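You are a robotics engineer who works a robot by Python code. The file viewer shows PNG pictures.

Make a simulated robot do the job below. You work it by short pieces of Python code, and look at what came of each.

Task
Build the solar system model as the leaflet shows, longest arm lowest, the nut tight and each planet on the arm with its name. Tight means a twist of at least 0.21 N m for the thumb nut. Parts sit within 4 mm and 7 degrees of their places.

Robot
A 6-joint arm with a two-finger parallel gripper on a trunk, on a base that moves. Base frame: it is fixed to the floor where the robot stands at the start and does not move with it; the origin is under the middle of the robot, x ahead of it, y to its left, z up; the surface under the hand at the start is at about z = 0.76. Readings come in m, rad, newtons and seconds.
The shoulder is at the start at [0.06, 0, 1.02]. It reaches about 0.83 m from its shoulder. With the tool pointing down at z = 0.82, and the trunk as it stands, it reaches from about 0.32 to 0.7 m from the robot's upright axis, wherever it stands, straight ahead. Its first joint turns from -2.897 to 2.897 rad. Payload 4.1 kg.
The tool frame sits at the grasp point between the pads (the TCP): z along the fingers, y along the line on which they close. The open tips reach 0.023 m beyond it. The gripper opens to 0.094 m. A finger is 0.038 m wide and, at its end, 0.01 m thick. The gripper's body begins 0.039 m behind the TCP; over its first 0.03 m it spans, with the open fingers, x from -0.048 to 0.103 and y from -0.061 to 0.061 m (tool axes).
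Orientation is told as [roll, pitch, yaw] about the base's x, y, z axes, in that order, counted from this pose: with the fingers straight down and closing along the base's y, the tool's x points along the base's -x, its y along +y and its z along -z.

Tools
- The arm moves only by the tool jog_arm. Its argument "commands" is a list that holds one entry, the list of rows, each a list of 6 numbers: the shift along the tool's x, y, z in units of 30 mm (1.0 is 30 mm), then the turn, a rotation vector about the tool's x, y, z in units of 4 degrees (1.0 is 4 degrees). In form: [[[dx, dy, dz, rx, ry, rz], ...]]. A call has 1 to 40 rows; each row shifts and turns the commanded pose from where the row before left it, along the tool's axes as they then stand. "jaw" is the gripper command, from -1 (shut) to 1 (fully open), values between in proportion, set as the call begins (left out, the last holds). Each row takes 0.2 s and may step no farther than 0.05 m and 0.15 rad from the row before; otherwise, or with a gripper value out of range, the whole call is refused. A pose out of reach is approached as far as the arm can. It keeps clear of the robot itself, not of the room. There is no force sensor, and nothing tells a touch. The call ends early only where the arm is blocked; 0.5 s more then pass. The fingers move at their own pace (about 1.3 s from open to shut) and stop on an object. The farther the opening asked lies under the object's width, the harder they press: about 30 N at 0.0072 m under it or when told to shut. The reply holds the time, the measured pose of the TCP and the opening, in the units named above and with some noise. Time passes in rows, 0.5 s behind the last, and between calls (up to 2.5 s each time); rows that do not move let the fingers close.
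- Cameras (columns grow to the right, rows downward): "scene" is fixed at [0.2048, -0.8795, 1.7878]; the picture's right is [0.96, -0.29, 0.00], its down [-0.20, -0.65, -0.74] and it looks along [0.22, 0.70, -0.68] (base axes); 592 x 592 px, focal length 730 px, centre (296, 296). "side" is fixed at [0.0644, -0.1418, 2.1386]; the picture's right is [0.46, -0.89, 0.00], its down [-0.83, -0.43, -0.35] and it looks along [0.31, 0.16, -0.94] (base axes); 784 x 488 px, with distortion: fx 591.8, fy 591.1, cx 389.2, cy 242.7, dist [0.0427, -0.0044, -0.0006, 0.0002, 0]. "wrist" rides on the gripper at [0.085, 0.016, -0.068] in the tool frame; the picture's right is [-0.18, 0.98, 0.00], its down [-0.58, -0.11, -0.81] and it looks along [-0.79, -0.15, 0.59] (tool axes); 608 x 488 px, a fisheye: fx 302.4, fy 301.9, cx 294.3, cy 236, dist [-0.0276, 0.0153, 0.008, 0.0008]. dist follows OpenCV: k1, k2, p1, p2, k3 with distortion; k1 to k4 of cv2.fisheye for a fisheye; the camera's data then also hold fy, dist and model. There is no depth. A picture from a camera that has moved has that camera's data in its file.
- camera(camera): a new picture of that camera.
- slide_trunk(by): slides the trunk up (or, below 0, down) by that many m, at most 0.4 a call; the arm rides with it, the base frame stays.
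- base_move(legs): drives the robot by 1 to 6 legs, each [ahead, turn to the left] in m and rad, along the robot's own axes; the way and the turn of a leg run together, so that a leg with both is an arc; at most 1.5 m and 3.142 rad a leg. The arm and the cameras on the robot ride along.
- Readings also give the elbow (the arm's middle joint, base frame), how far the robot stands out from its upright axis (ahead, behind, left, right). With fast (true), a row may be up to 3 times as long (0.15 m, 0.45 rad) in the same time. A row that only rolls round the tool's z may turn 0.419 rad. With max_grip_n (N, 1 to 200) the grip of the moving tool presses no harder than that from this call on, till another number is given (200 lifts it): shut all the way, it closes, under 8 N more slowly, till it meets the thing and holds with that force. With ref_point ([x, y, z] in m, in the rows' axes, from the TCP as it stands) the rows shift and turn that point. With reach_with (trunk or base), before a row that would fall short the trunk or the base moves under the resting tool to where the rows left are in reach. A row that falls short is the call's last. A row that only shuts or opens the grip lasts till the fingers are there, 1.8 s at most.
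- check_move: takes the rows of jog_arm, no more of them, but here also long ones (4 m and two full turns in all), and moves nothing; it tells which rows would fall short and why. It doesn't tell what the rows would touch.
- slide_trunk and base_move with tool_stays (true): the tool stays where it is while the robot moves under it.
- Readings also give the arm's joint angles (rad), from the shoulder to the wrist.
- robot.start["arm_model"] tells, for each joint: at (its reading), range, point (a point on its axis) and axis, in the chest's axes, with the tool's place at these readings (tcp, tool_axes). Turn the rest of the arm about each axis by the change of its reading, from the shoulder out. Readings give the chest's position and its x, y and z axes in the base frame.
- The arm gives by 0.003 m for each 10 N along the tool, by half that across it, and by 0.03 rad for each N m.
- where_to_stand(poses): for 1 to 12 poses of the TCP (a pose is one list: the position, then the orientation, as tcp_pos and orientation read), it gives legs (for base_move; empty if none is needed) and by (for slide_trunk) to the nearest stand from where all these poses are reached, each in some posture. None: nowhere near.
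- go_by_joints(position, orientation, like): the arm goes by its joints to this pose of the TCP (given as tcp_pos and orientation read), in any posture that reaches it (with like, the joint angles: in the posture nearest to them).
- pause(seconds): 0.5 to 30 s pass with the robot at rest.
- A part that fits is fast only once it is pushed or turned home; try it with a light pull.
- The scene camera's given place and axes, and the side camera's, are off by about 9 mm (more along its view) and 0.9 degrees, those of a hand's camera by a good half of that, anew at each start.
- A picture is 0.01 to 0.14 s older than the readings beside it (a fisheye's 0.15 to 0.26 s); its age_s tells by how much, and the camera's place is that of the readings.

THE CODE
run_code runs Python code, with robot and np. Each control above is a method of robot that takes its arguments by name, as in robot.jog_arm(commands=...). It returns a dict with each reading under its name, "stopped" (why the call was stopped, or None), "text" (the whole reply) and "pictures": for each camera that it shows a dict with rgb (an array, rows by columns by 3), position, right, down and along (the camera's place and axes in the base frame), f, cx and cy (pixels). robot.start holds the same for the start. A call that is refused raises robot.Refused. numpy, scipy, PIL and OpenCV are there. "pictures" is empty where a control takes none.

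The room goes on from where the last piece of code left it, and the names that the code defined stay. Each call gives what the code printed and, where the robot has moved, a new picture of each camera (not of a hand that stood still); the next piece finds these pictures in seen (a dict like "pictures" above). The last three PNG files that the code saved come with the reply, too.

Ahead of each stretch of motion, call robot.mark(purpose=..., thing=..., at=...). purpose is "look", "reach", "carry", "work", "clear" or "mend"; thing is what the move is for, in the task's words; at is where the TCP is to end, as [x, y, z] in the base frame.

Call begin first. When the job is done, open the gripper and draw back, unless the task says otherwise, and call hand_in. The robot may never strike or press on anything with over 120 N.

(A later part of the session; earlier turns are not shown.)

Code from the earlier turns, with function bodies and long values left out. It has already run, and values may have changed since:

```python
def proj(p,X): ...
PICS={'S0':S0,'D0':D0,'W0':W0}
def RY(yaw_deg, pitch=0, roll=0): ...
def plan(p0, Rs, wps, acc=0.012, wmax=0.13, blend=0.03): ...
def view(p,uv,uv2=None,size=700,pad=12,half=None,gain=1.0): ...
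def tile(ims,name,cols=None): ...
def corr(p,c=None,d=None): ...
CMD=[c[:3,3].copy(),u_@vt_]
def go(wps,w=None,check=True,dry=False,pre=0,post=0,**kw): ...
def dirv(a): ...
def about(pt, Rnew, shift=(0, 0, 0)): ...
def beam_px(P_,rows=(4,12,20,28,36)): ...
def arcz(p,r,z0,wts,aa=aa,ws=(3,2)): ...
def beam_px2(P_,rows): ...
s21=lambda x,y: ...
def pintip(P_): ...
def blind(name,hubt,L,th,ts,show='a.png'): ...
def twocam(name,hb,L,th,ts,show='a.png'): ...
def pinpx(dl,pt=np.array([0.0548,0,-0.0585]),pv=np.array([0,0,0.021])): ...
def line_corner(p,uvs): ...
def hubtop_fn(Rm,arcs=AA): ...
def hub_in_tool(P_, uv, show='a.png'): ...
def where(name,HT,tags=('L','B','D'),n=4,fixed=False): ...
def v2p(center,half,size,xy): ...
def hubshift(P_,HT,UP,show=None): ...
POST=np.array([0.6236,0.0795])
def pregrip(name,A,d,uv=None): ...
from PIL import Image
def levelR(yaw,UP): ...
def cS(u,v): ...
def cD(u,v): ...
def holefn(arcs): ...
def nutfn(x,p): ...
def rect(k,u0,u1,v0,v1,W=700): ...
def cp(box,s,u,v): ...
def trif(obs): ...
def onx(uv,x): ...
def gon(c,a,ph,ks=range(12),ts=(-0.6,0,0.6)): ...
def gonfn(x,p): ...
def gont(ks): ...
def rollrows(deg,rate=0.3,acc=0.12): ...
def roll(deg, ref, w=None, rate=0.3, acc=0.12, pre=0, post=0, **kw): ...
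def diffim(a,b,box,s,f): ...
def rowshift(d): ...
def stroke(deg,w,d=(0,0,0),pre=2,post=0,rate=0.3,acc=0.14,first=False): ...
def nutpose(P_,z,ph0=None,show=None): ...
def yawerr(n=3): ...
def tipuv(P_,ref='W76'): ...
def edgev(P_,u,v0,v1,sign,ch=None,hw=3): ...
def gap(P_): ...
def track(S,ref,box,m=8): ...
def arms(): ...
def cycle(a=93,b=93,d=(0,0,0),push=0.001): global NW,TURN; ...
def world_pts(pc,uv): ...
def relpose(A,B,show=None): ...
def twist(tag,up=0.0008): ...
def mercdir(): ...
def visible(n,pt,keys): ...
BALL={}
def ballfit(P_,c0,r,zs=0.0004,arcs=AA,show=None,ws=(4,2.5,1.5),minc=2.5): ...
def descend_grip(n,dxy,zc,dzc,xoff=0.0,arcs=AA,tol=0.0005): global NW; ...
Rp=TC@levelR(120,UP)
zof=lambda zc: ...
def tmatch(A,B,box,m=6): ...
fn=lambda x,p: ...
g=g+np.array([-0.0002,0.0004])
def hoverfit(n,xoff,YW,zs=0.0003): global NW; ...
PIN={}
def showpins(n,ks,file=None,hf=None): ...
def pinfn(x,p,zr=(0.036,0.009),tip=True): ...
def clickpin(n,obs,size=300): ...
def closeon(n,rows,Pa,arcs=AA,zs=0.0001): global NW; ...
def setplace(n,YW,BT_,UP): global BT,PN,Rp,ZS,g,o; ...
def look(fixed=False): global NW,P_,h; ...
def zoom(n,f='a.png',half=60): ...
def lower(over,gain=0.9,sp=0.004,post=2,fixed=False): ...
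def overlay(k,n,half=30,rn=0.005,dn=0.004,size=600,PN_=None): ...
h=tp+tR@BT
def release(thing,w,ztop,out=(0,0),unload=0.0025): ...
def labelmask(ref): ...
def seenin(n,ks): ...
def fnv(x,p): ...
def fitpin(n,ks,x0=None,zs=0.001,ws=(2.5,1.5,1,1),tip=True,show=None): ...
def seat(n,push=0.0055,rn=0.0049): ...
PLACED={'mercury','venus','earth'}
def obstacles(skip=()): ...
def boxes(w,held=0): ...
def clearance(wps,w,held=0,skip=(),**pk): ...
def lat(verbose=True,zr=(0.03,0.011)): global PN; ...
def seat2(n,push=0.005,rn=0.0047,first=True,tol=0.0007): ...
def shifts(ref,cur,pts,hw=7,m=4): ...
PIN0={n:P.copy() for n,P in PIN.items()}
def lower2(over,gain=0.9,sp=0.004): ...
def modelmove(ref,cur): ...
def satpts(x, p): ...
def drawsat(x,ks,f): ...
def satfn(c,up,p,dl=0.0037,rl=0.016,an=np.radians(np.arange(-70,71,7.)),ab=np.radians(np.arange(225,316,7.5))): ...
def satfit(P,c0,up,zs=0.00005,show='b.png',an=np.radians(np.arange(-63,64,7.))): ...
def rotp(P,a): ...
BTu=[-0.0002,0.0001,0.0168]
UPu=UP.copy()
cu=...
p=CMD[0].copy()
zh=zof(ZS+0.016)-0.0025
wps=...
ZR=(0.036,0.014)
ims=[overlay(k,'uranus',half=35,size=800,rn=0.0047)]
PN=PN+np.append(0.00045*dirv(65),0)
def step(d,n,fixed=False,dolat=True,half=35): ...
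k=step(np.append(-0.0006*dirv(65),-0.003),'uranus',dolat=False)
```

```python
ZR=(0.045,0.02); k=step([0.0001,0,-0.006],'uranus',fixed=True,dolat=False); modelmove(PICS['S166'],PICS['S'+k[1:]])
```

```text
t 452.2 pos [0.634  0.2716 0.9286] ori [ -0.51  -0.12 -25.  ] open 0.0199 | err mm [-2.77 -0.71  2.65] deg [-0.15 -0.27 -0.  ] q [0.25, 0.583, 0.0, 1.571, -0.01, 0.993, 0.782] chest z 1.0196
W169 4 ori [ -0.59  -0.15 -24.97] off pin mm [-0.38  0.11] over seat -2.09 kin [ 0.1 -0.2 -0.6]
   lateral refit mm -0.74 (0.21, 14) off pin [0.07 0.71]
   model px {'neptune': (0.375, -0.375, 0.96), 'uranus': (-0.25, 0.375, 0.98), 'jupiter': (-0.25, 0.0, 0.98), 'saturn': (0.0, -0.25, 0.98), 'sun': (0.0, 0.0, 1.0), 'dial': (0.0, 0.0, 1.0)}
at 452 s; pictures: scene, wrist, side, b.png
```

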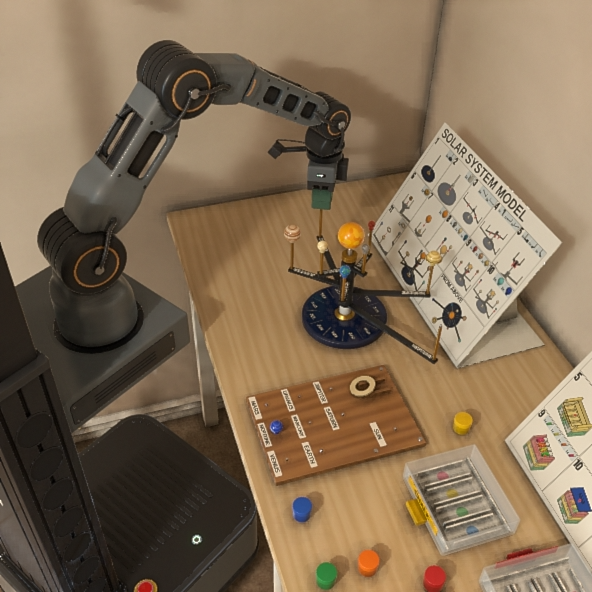

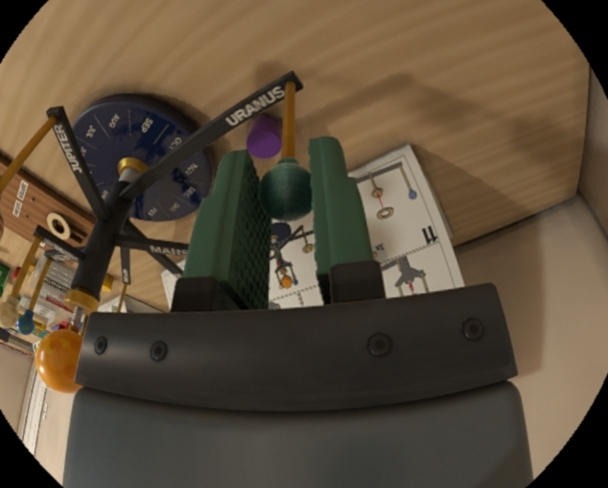

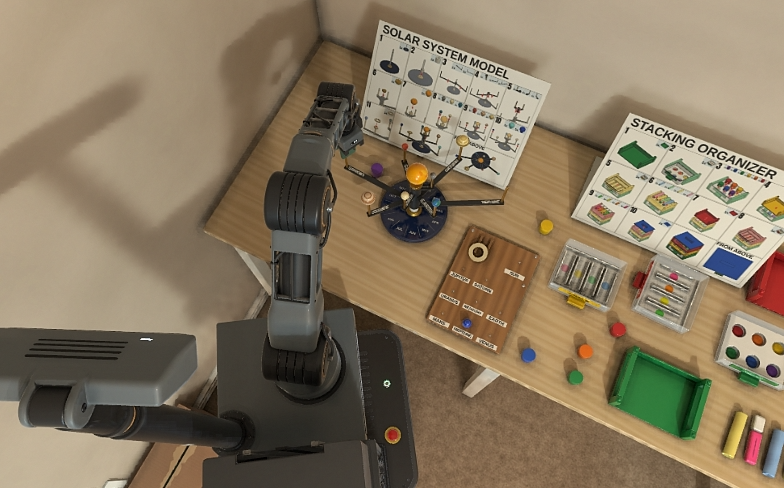

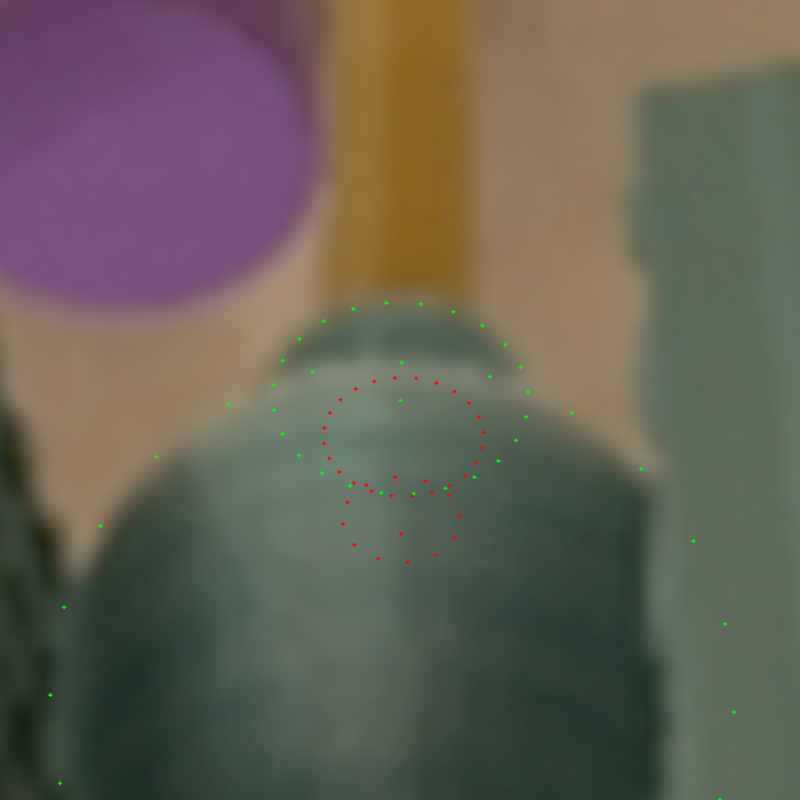

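```python
release('Uranus',0.033,0.965,out=(-0.001,0.0),unload=0.002); PLACED.add('uranus')
b=BALL['neptune']; YW=45
wps=[(np.array([0.565,0.245,1.005]),RY(-15),0.04,0.04),(np.array([0.46,0.09,1.0]),RY(12),0.04,0.05),(np.array([b[0]+0.002,b[1]+0.012,0.90]),RY(YW),0.04,0.04),(np.array([b[0],b[1],0.834]),RY(YW),0.02)]
clearance(wps,0.033)
robot.mark(purpose='reach',thing='Neptune',at=[float(b[0]),float(b[1]),float(b[2]+0.0175)])
r=go(wps,post=2)
dxy=hoverfit('neptune',0.0,YW)
```

```text
t 454.4 pos [0.6335 0.2722 0.9665] ori [ -0.48  -0.17 -24.93] open 0.0327 | err mm [-2.32 -0.11  1.49] deg [-0.14 -0.34  0.07] q [0.246, 0.527, 0.0, 1.539, -0.01, 1.079, 0.782] chest z 1.0195
20 rows; nearest: [((0.0203, 19), ('finger', 'neptune on board')), ((0.021, 0), ('finger', 'uranus')), ((0.0267, 6), ('finger', 'jupiter')), ((0.0696, 8), ('finger', 'venus')), ((0.0774, 19), ('body', 'neptune on board')), ((0.079, 0), ('body', 'uranus'))]
t 458.9 pos [ 0.4145 -0.1613  0.8357] ori [-0.24  0.25 44.94] open 0.0327 | err mm [-1.82 -2.31  1.69] deg [-0.35  0.01 -0.06] q [1.398, 0.449, 0.0, 2.168, -0.005, 0.52, -1.588] chest z 1.0195
W170 14 [ 0.4169 -0.1581  0.7857  0.0105] (0.2, 43) vs [0.62 0.9  0.02 0.49] move [1.74 3.17] z err 2.01
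at 459 s; pictures: scene, wrist, side, b.png
```

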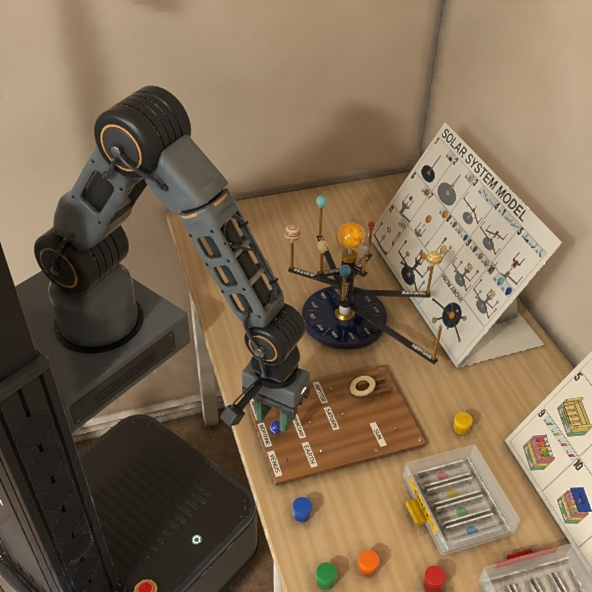

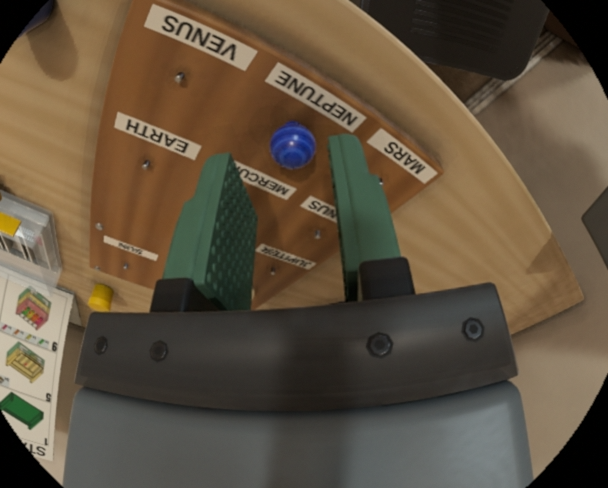

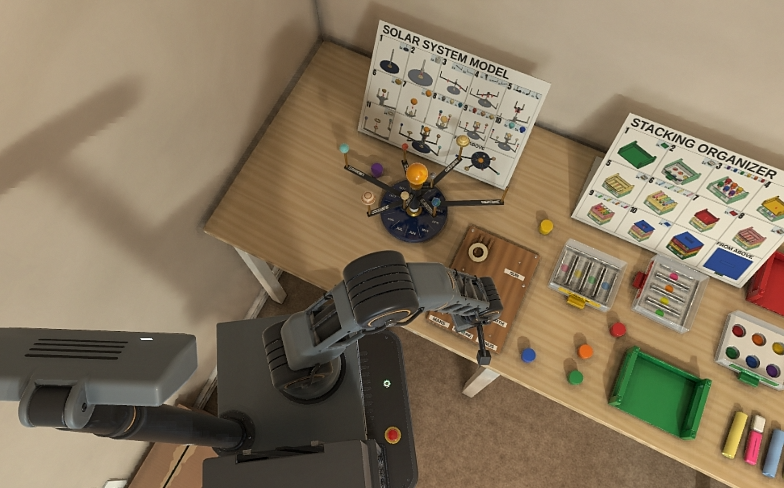

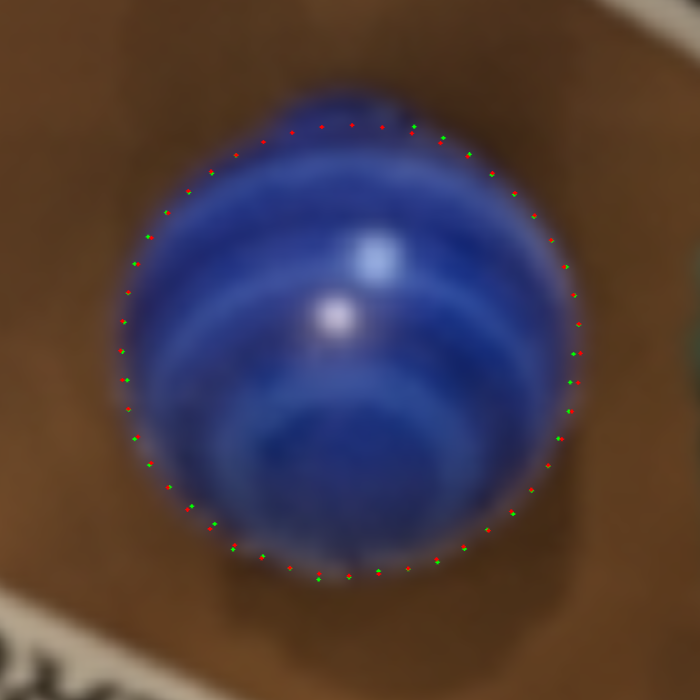

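```python
BALL['neptune']=np.array([0.4166,-0.1585,0.7863,0.0105])
rows,Pa,xa=descend_grip('neptune',dxy*0.8,BALL['neptune'][2]+0.0172,0.0023)
Pb,c0,x,UP=closeon('neptune',rows,Pa,arcs=np.radians(np.arange(120,320,7.5))); print(UP)
```

```text
t 460.2 pos [ 0.4159 -0.158   0.8034] ori [-0.41  0.25 44.91] open 0.0327 | err mm [-1.74 -1.52  2.25] deg [-0.46 -0.11 -0.09] q [1.386, 0.538, 0.0, 2.166, -0.005, 0.433, -1.574] chest z 1.0195
W171 13 expected [ 0.42  0.11 16.78] seen [-0.92 -0.15 18.78] (0.24, 48)
t 461.2 pos [ 0.4189 -0.1581  0.8035] ori [-0.38  0.14 45.4 ] open 0.0191 | err mm [ 1.21 -1.69  2.3 ] deg [-0.37 -0.17  0.4 ] q [1.386, 0.538, 0.0, 2.166, -0.005, 0.433, -1.585] chest z 1.0195
W172 14 expected [ 0.53  0.21 16.85] seen [-0.49 -0.   18.47] (0.19, 27)
[ 0.0037 -0.0065 -1.    ]
at 461 s; pictures: scene, wrist, side, b.png, a.png
```

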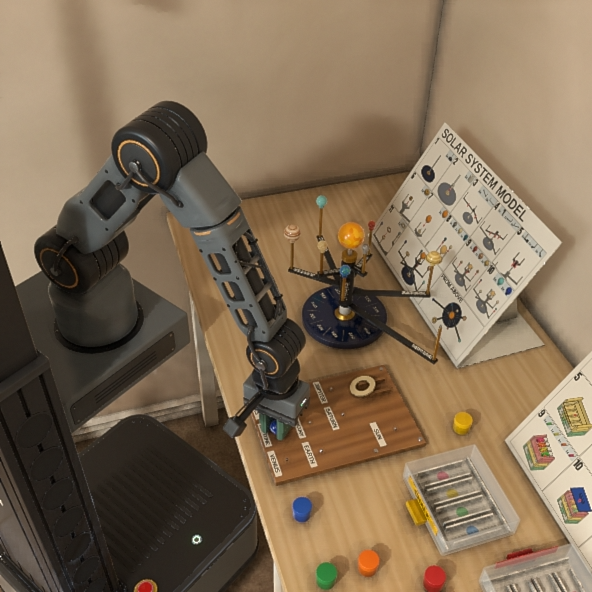

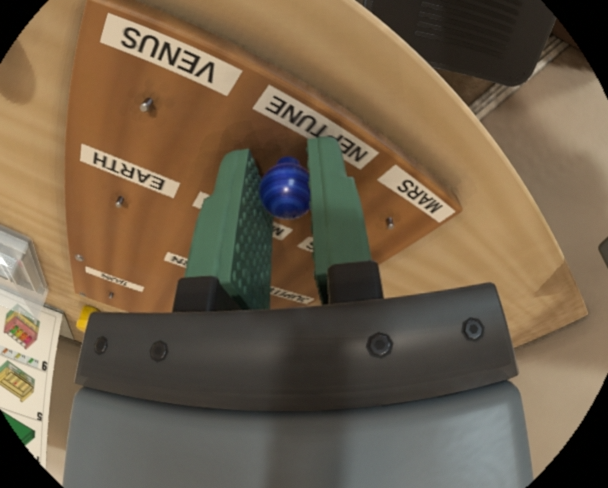

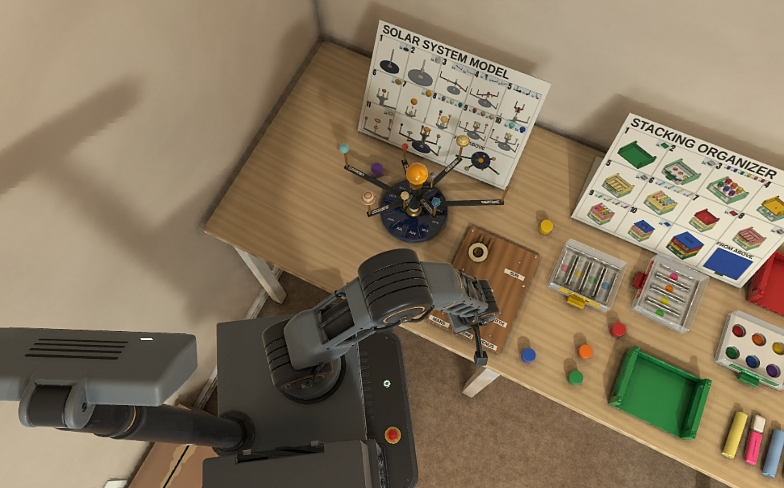

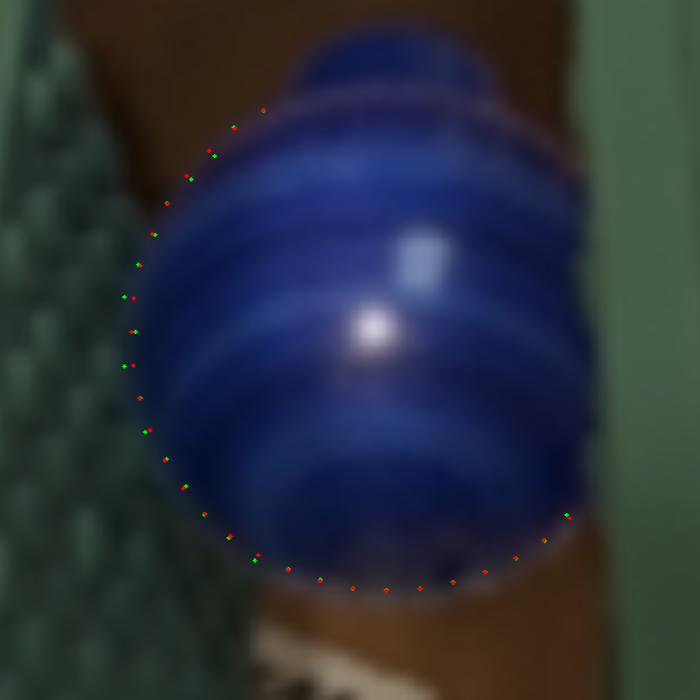

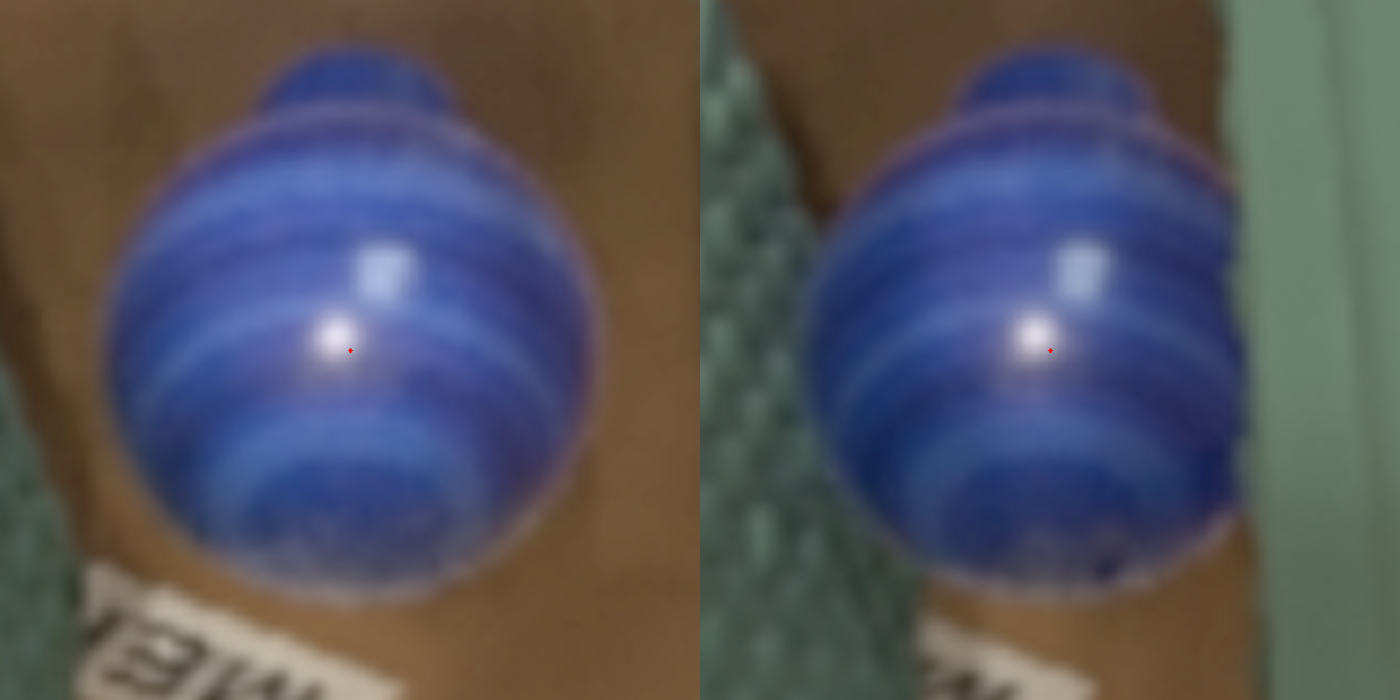

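```python
BTn=[0.0005,0.0002,0.0169]; UPn=UP.copy()
cn=clickpin('neptune',{'W145':(153,187),'W146':(132,178),'W147':(135,180),'W148':(131,180),'W149':(148,168),'W150':(155,176),'S163':(168,132),'D163':(168,132)}); print(cn,np.hypot(*(cn[0][:2]-POST)),PIN['neptune'])
modelmove(PICS['S163'],PICS['S170']); modelmove(PICS['S149'],PICS['S170'])
PIN['neptune']=cn[0]
setplace('neptune',45,BTn,UPn)
p=CMD[0].copy(); zh=zof(ZS+0.016)-0.0025
wps=[(p+[0,0,0.014],None,0.008,0.004),(p+[0.02,0.002,0.09],None,0.035,0.04),(np.array([0.60,-0.135,zh+0.016]),Rp,0.04,0.05),(np.array([g[0]-0.012,g[1]-0.003,zh+0.010]),Rp,0.04,0.012),(np.array([g[0]+0.002,g[1]+0.001,zh]),Rp,0.015)]
clearance(wps,0.02,0.011,skip=('neptune',))
print(robot.check_move(commands=[plan(CMD[0],CMD[1],wps+[(np.array([g[0]+0.004,g[1],zof(ZS)-0.008]),Rp,0.015)])[0]])['text'])
```

```text
(array([ 0.7254, -0.1086,  0.8951]), [array([-0.5, -0.7]), array([-0.2,  0.1]), array([-0.4, -0.2]), array([-0. , -0.2]), array([0.4, 0.5]), array([-0.3, -0.4]), array([ 0.4, -0.1]), array([-0.3, -0.1])]) 0.21391701542588223 [ 0.7235 -0.1082  0.8951]
   model px {'neptune': (0.375, -0.125, 0.96), 'uranus': (-0.125, 0.125, 0.96), 'jupiter': (-2.25, 4.5, 0.58), 'saturn': (0.0, -0.125, 0.98), 'sun': (0.0, 0.0, 0.94), 'dial': (0.0, 0.0, 0.99)}
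   model px {'neptune': (0.125, -0.125, 0.98), 'uranus': (-0.125, 0.0, 0.91), 'jupiter': (-0.125, 0.0, 0.99), 'saturn': (0.125, -0.125, 0.98), 'sun': (0.125, -0.125, 0.94), 'dial': (0.0, 0.0, 0.98)}
15 rows; nearest: [((0.0808, 14), ('box', 'saturn')), ((0.0816, 9), ('box', 'earth')), ((0.0832, 10), ('body', 'earth')), ((0.0956, 14), ('body', 'saturn')), ((0.0996, 14), ('finger', 'saturn')), ((0.1, 11), ('box', 'mercury'))]
every row is in reach
at 461 s; pictures: scene, wrist, side
```

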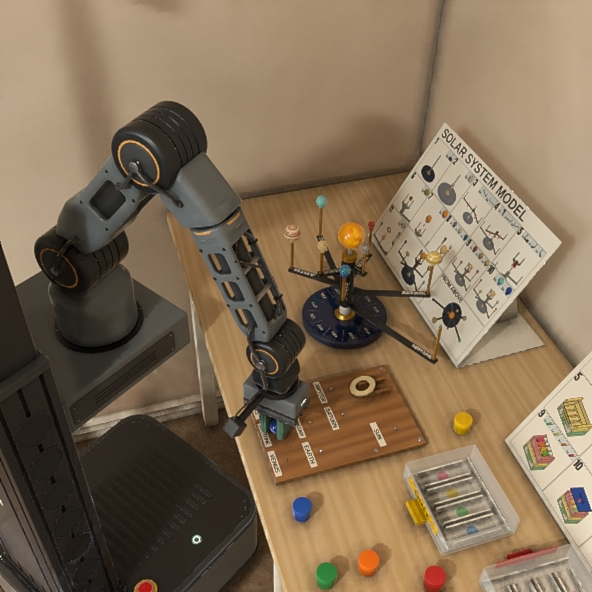

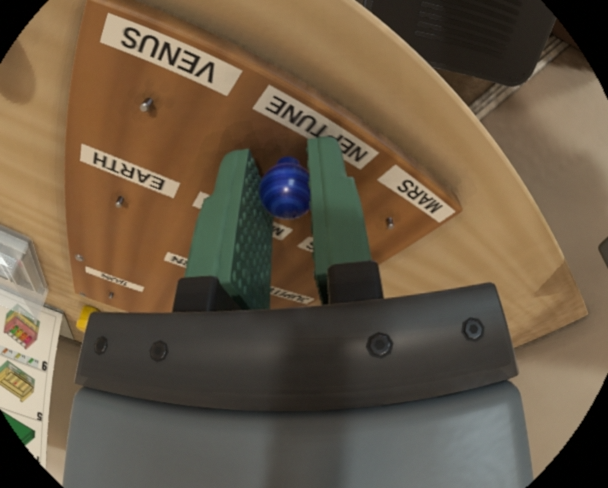

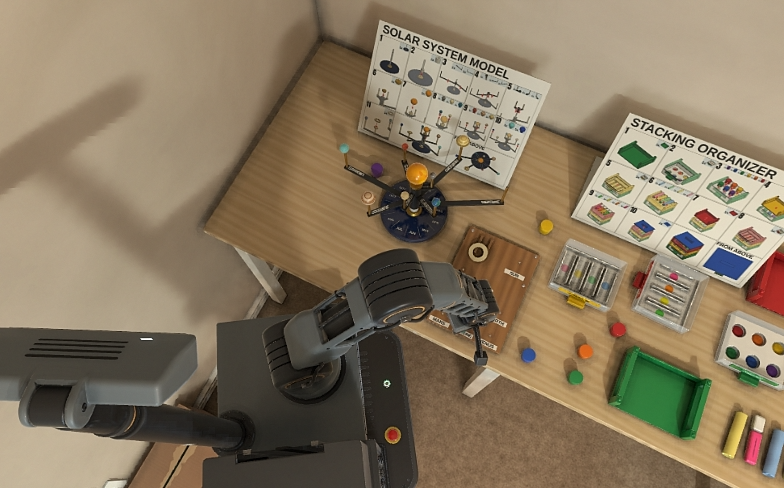

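```python
robot.mark(purpose='carry',thing='Neptune',at=[float(g[0]),float(g[1]),float(zof(ZS))])
r=go(wps,post=2)
k=look(True); lat(); Image.fromarray(overlay(k,'neptune',half=45,size=1000,rn=0.0045)).save('a.png')
```

```text
t 464.7 pos [ 0.7262 -0.1084  0.9391] ori [-0.35  0.28 45.36] open 0.0191 | err mm [-1.79 -1.03  3.61] deg [-0.23 -0.24  0.36] q [0.948, 0.925, 0.0, 0.942, -0.005, 1.269, -1.15] chest z 1.0195
W173 14 ori [-0.42  0.26 45.4 ] off pin mm [0.31 0.12] over seat 16.87 kin [-0.  -0.2  0.2]
   lateral refit mm 0.05 (0.08, 10) off pin [0.33 0.08]
at 465 s; pictures: scene, wrist, side, a.png
```

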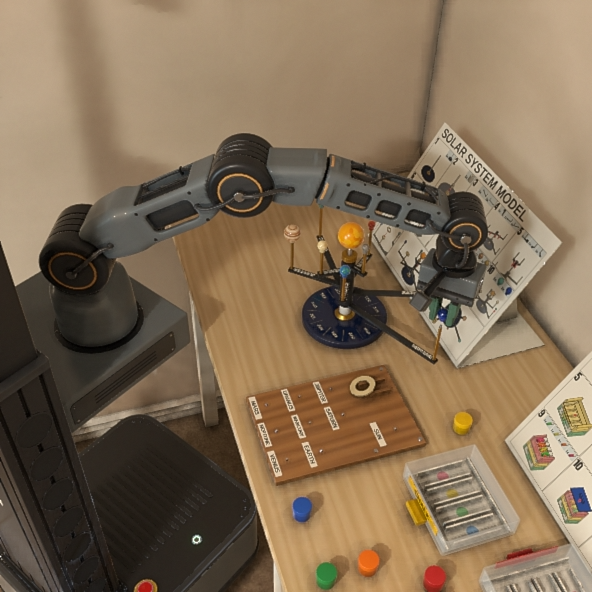

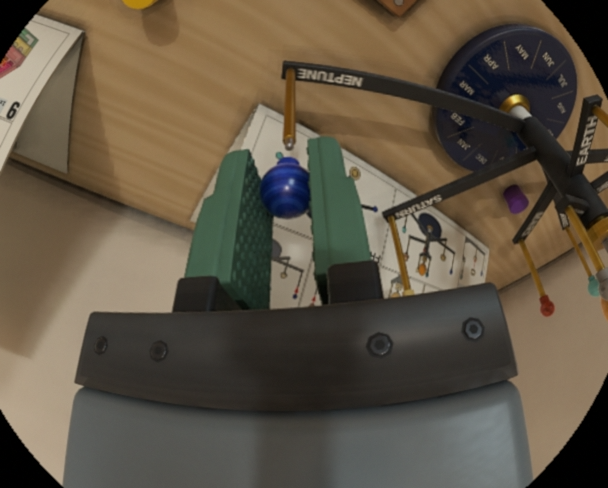

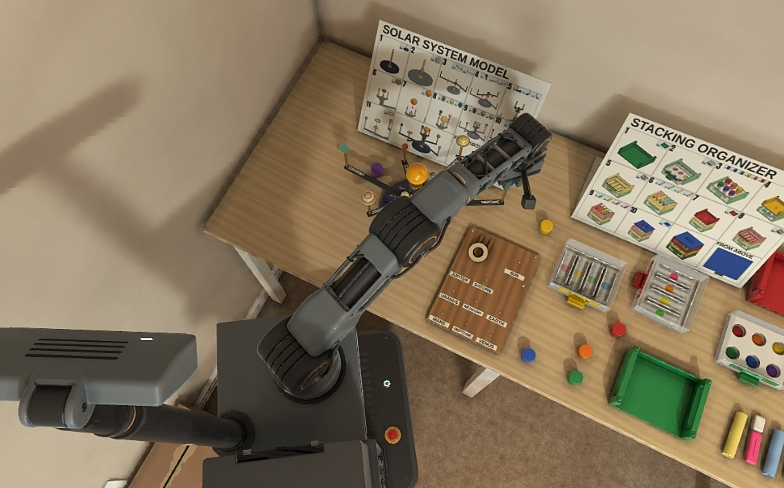

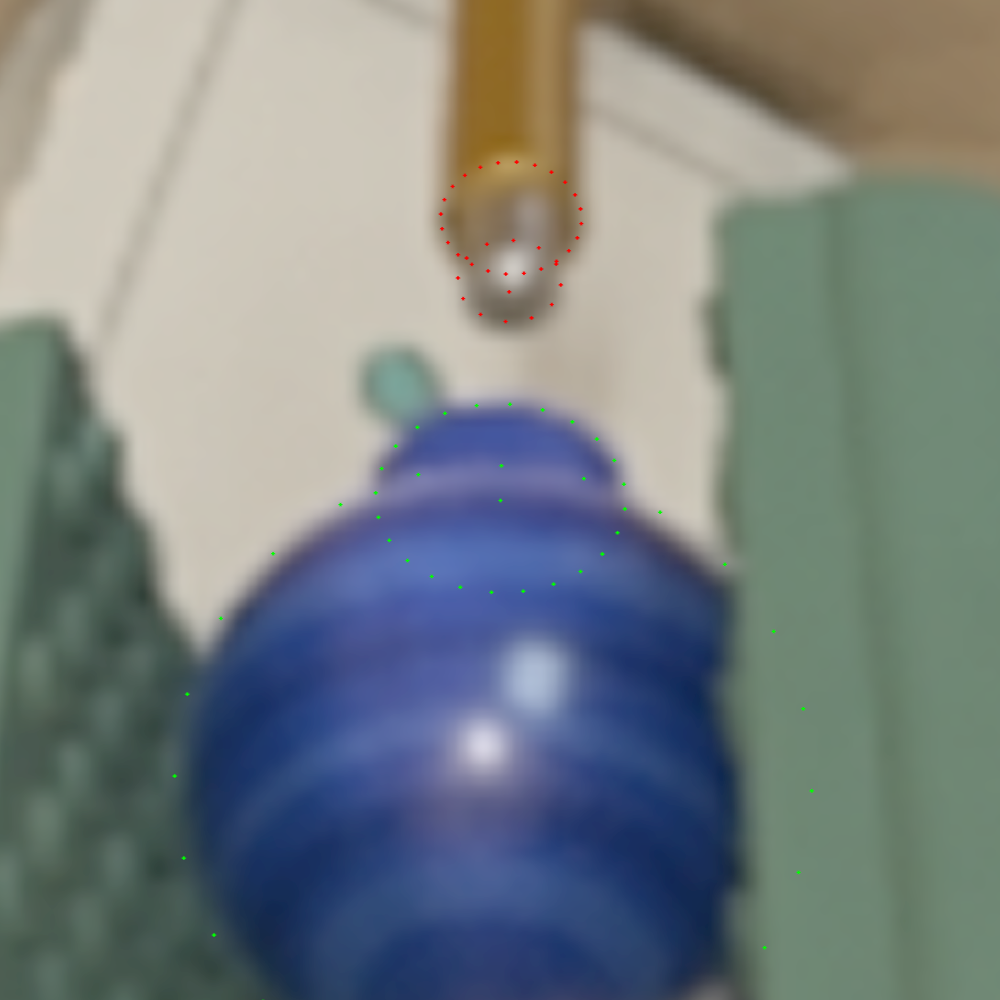

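```python
ZR=(0.036,0.014)
k=lower2(0.007,0.6); ims=[overlay(k,'neptune',half=35,size=700,rn=0.0045)]
if np.linalg.norm(h[:2]-PN[:2])<0.0012 and h[2]-ZS>0.0045:
    k=lower2(0.0027,0.55,0.002); ims.append(overlay(k,'neptune',half=35,size=700,rn=0.0045))
tile(ims,'b.png',cols=2)
```

```text
t 465.8 pos [ 0.7272 -0.107   0.9291] ori [-0.33  0.23 45.24] open 0.0191 | err mm [-0.56  0.43  3.45] deg [-0.18 -0.26  0.24] q [0.946, 0.935, 0.0, 0.951, -0.005, 1.248, -1.148] chest z 1.0195
W174 13 ori [-0.38  0.24 45.43] off pin mm [1.   0.98] over seat 6.87 kin [0.4 0.3 0.2]
   lateral refit mm -0.15 (0.13, 11) off pin [0.91 1.11]
at 466 s; pictures: scene, wrist, side, b.png
```

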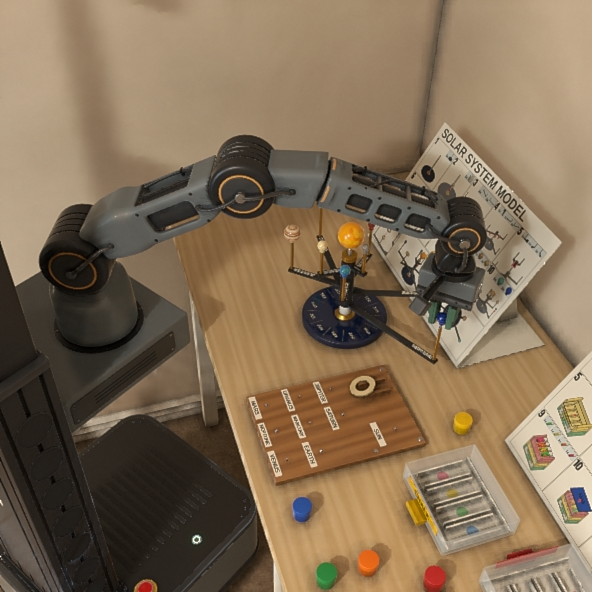

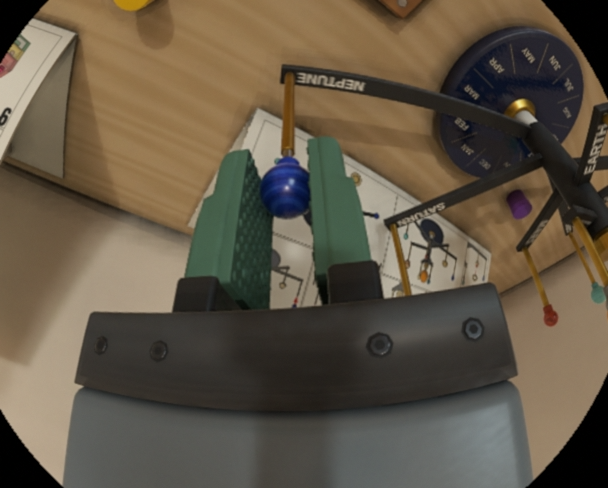

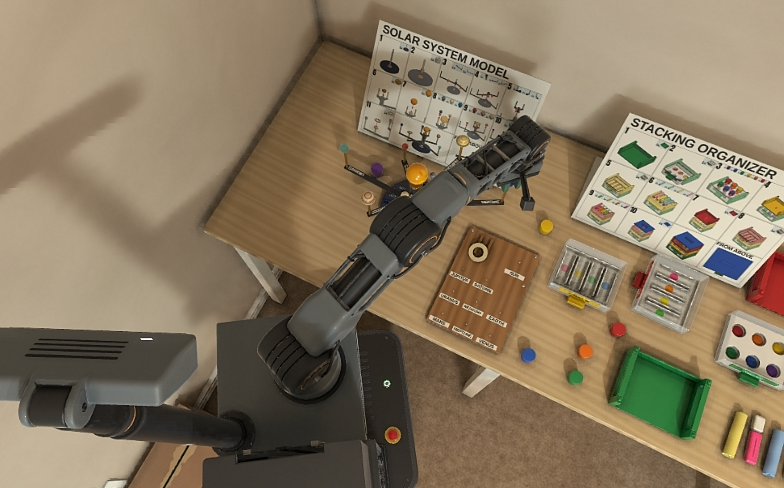

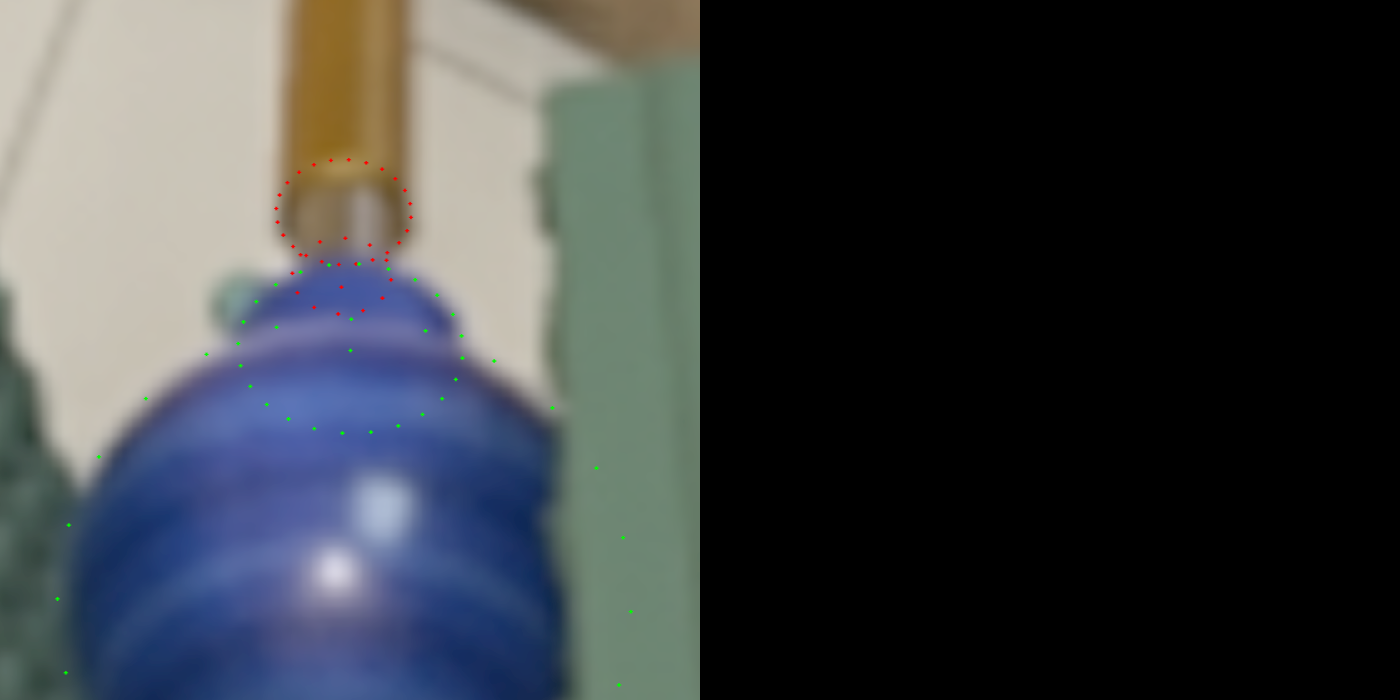

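```python
k=step([-0.0006,-0.0007,-0.0033],'neptune')
```

```text
t 466.7 pos [ 0.7268 -0.1083  0.9252] ori [-0.31  0.22 45.4 ] open 0.0191 | err mm [-0.31 -0.24  2.86] deg [-0.16 -0.25  0.4 ] q [0.949, 0.941, 0.0, 0.955, -0.005, 1.243, -1.15] chest z 1.0195
W175 13 ori [-0.31  0.23 45.44] off pin mm [ 0.62 -0.08] over seat 3.47 kin [ 0.3  0.1 -0.3]
   lateral refit mm -0.05 (0.19, 11) off pin [ 0.59 -0.03]
at 467 s; pictures: scene, wrist, side, b.png
```

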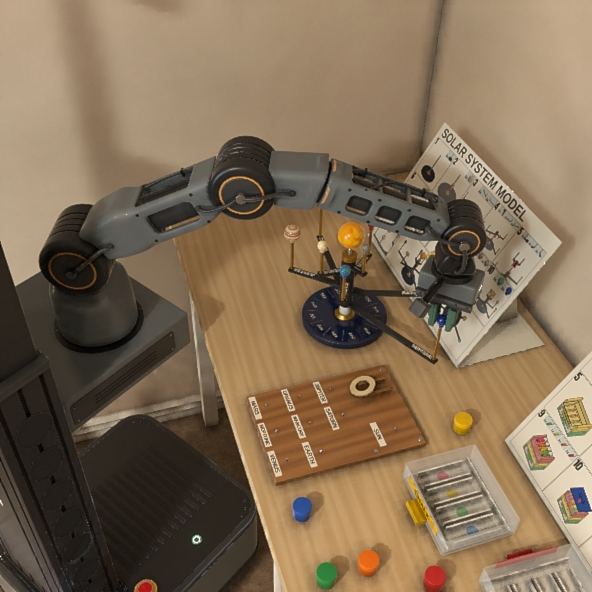

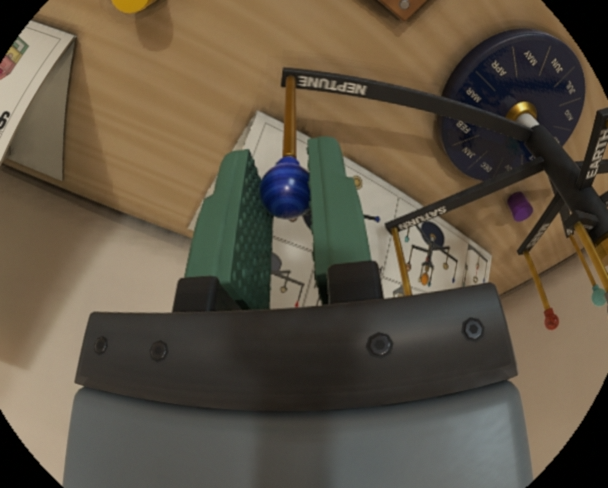

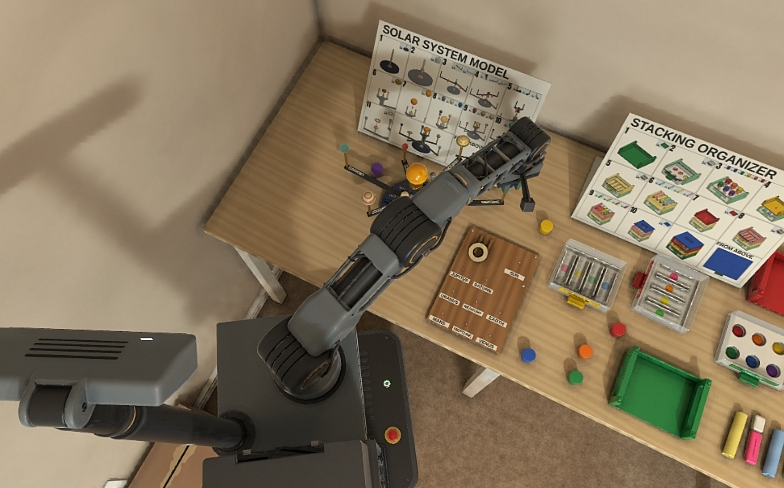

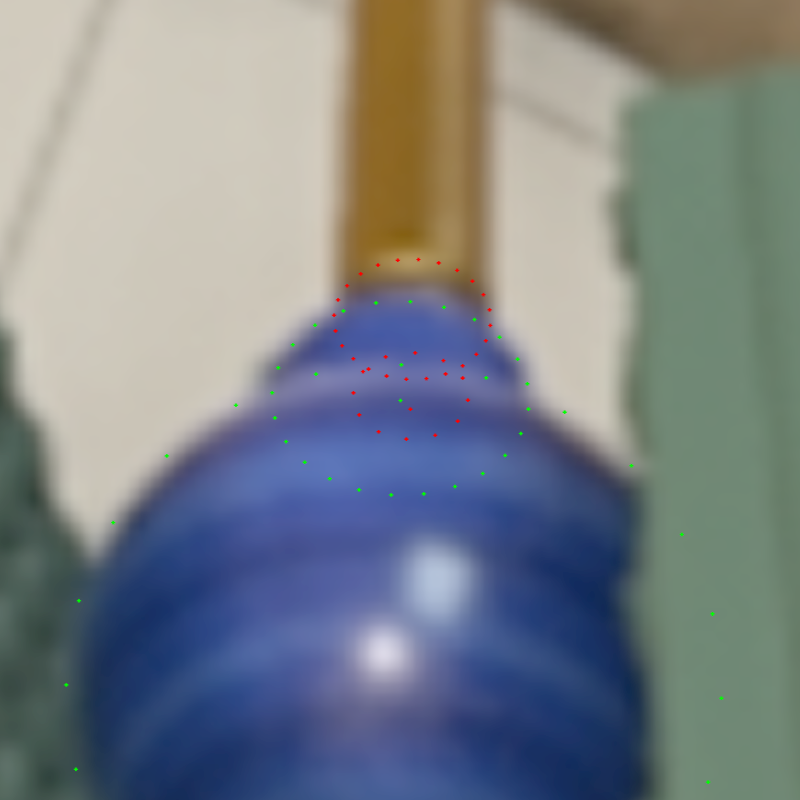

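```python
ZR=(0.04,0.017); k=step([-0.0004,0,-0.0025],'neptune',fixed=True); modelmove(PICS['S173'],PICS['S'+k[1:]])
if h[2]-ZS<0.0024:
    ZR=(0.045,0.02); k=step([-0.0001,0,-(h[2]-ZS)-0.0028],'neptune',fixed=True); modelmove(PICS['S173'],PICS['S'+k[1:]])
```

```text
t 467.6 pos [ 0.7255 -0.1076  0.9221] ori [-0.32  0.19 45.41] open 0.0191 | err mm [-1.28  0.48  2.3 ] deg [-0.15 -0.28  0.41] q [0.949, 0.942, 0.0, 0.958, -0.005, 1.236, -1.15] chest z 1.0195
W176 12 ori [-0.41  0.17 45.37] off pin mm [-0.06  0.15] over seat 0.17 kin [-0.4  0.7 -0. ]
   lateral refit mm 0.46 (0.15, 12) off pin [ 0.19 -0.24]
   model px {'neptune': (0.0, 0.0, 0.99), 'uranus': (0.0, 0.0, 1.0), 'jupiter': (0.0, 0.0, 1.0), 'saturn': (1.25, 5.0, 0.52), 'sun': (0.0, 0.0, 0.98), 'dial': (0.0, 0.0, 1.0)}
t 468.5 pos [ 0.7259 -0.109   0.9214] ori [-0.42  0.17 45.35] open 0.0191 | err mm [-0.73 -0.87  4.53] deg [-0.21 -0.36  0.35] q [0.949, 0.939, 0.0, 0.969, -0.005, 1.227, -1.15] chest z 1.0196
W177 11 ori [-0.4   0.19 45.41] off pin mm [ 0.11 -0.6 ] over seat -0.72 kin [ 0.1 -0.3  0.1]
   lateral refit mm -0.59 (0.15, 13) off pin [-0.22 -0.11]
   model px {'neptune': (-0.25, 0.25, 0.96), 'uranus': (0.125, -0.125, 0.98), 'jupiter': (0.25, 0.0, 0.98), 'saturn': (1.0, 5.0, 0.48), 'sun': (0.0, 0.0, 0.98), 'dial': (0.0, 0.0, 1.0)}
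at 469 s; pictures: scene, wrist, side, b.png
```

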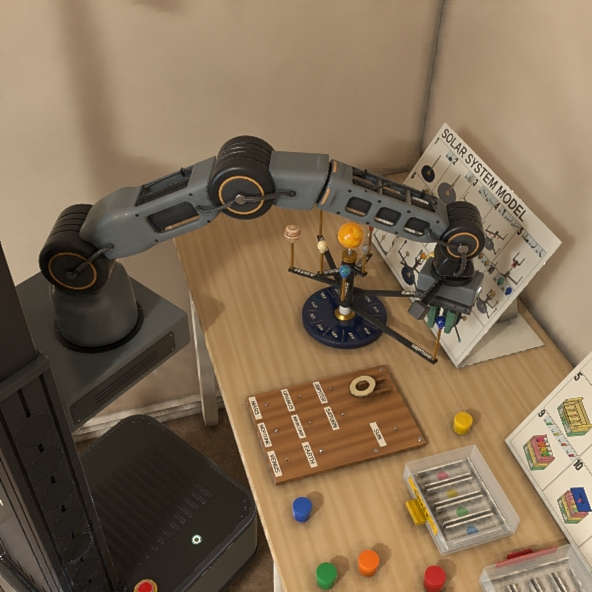

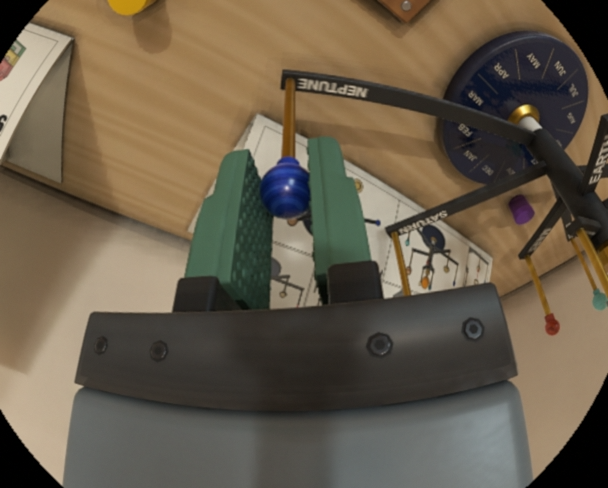

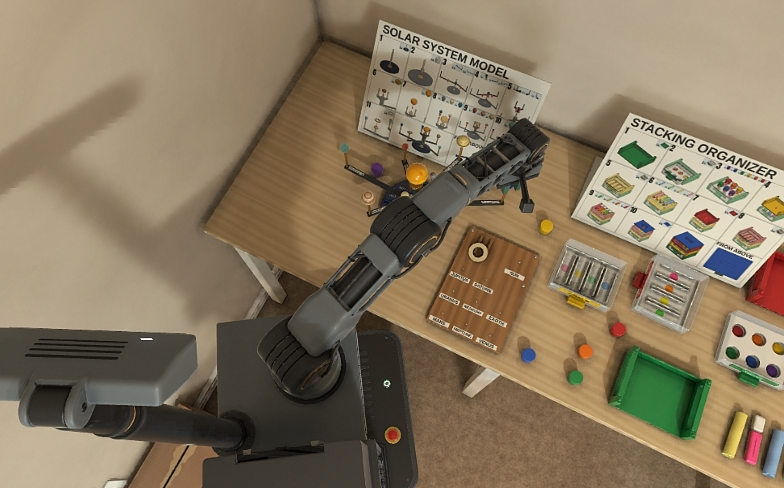

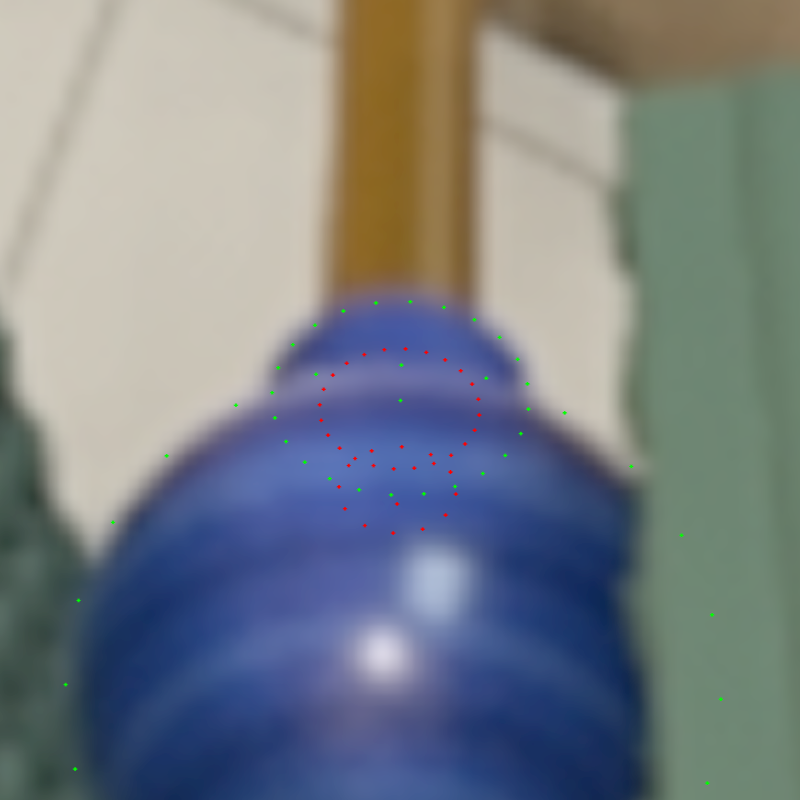

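```python
release('Neptune',0.034,0.952,out=(-0.001,0.0),unload=0.002); PLACED.add('neptune'); PIN['neptune']=PN.copy()
RC=np.array([0.590,-0.1105,0.781])
ks=['W146','W148','W153','W154','W124','W149']; ims=[]
for k in ks:
    pc=corr(PICS[k]); ims.append(view(pc,proj(pc,RC[None]),size=600,half=13/np.linalg.norm(RC-pc['position']),gain=1.4))
tile(ims,'a.png',cols=3)
```

```text
t 471.1 pos [ 0.7246 -0.1079  0.9546] ori [-0.38  0.17 45.33] open 0.0338 | err mm [-1.04  0.24  2.56] deg [-0.18 -0.34  0.33] q [0.949, 0.909, 0.0, 0.923, -0.005, 1.304, -1.15] chest z 1.0195
at 471 s; pictures: scene, wrist, side, a.png
```

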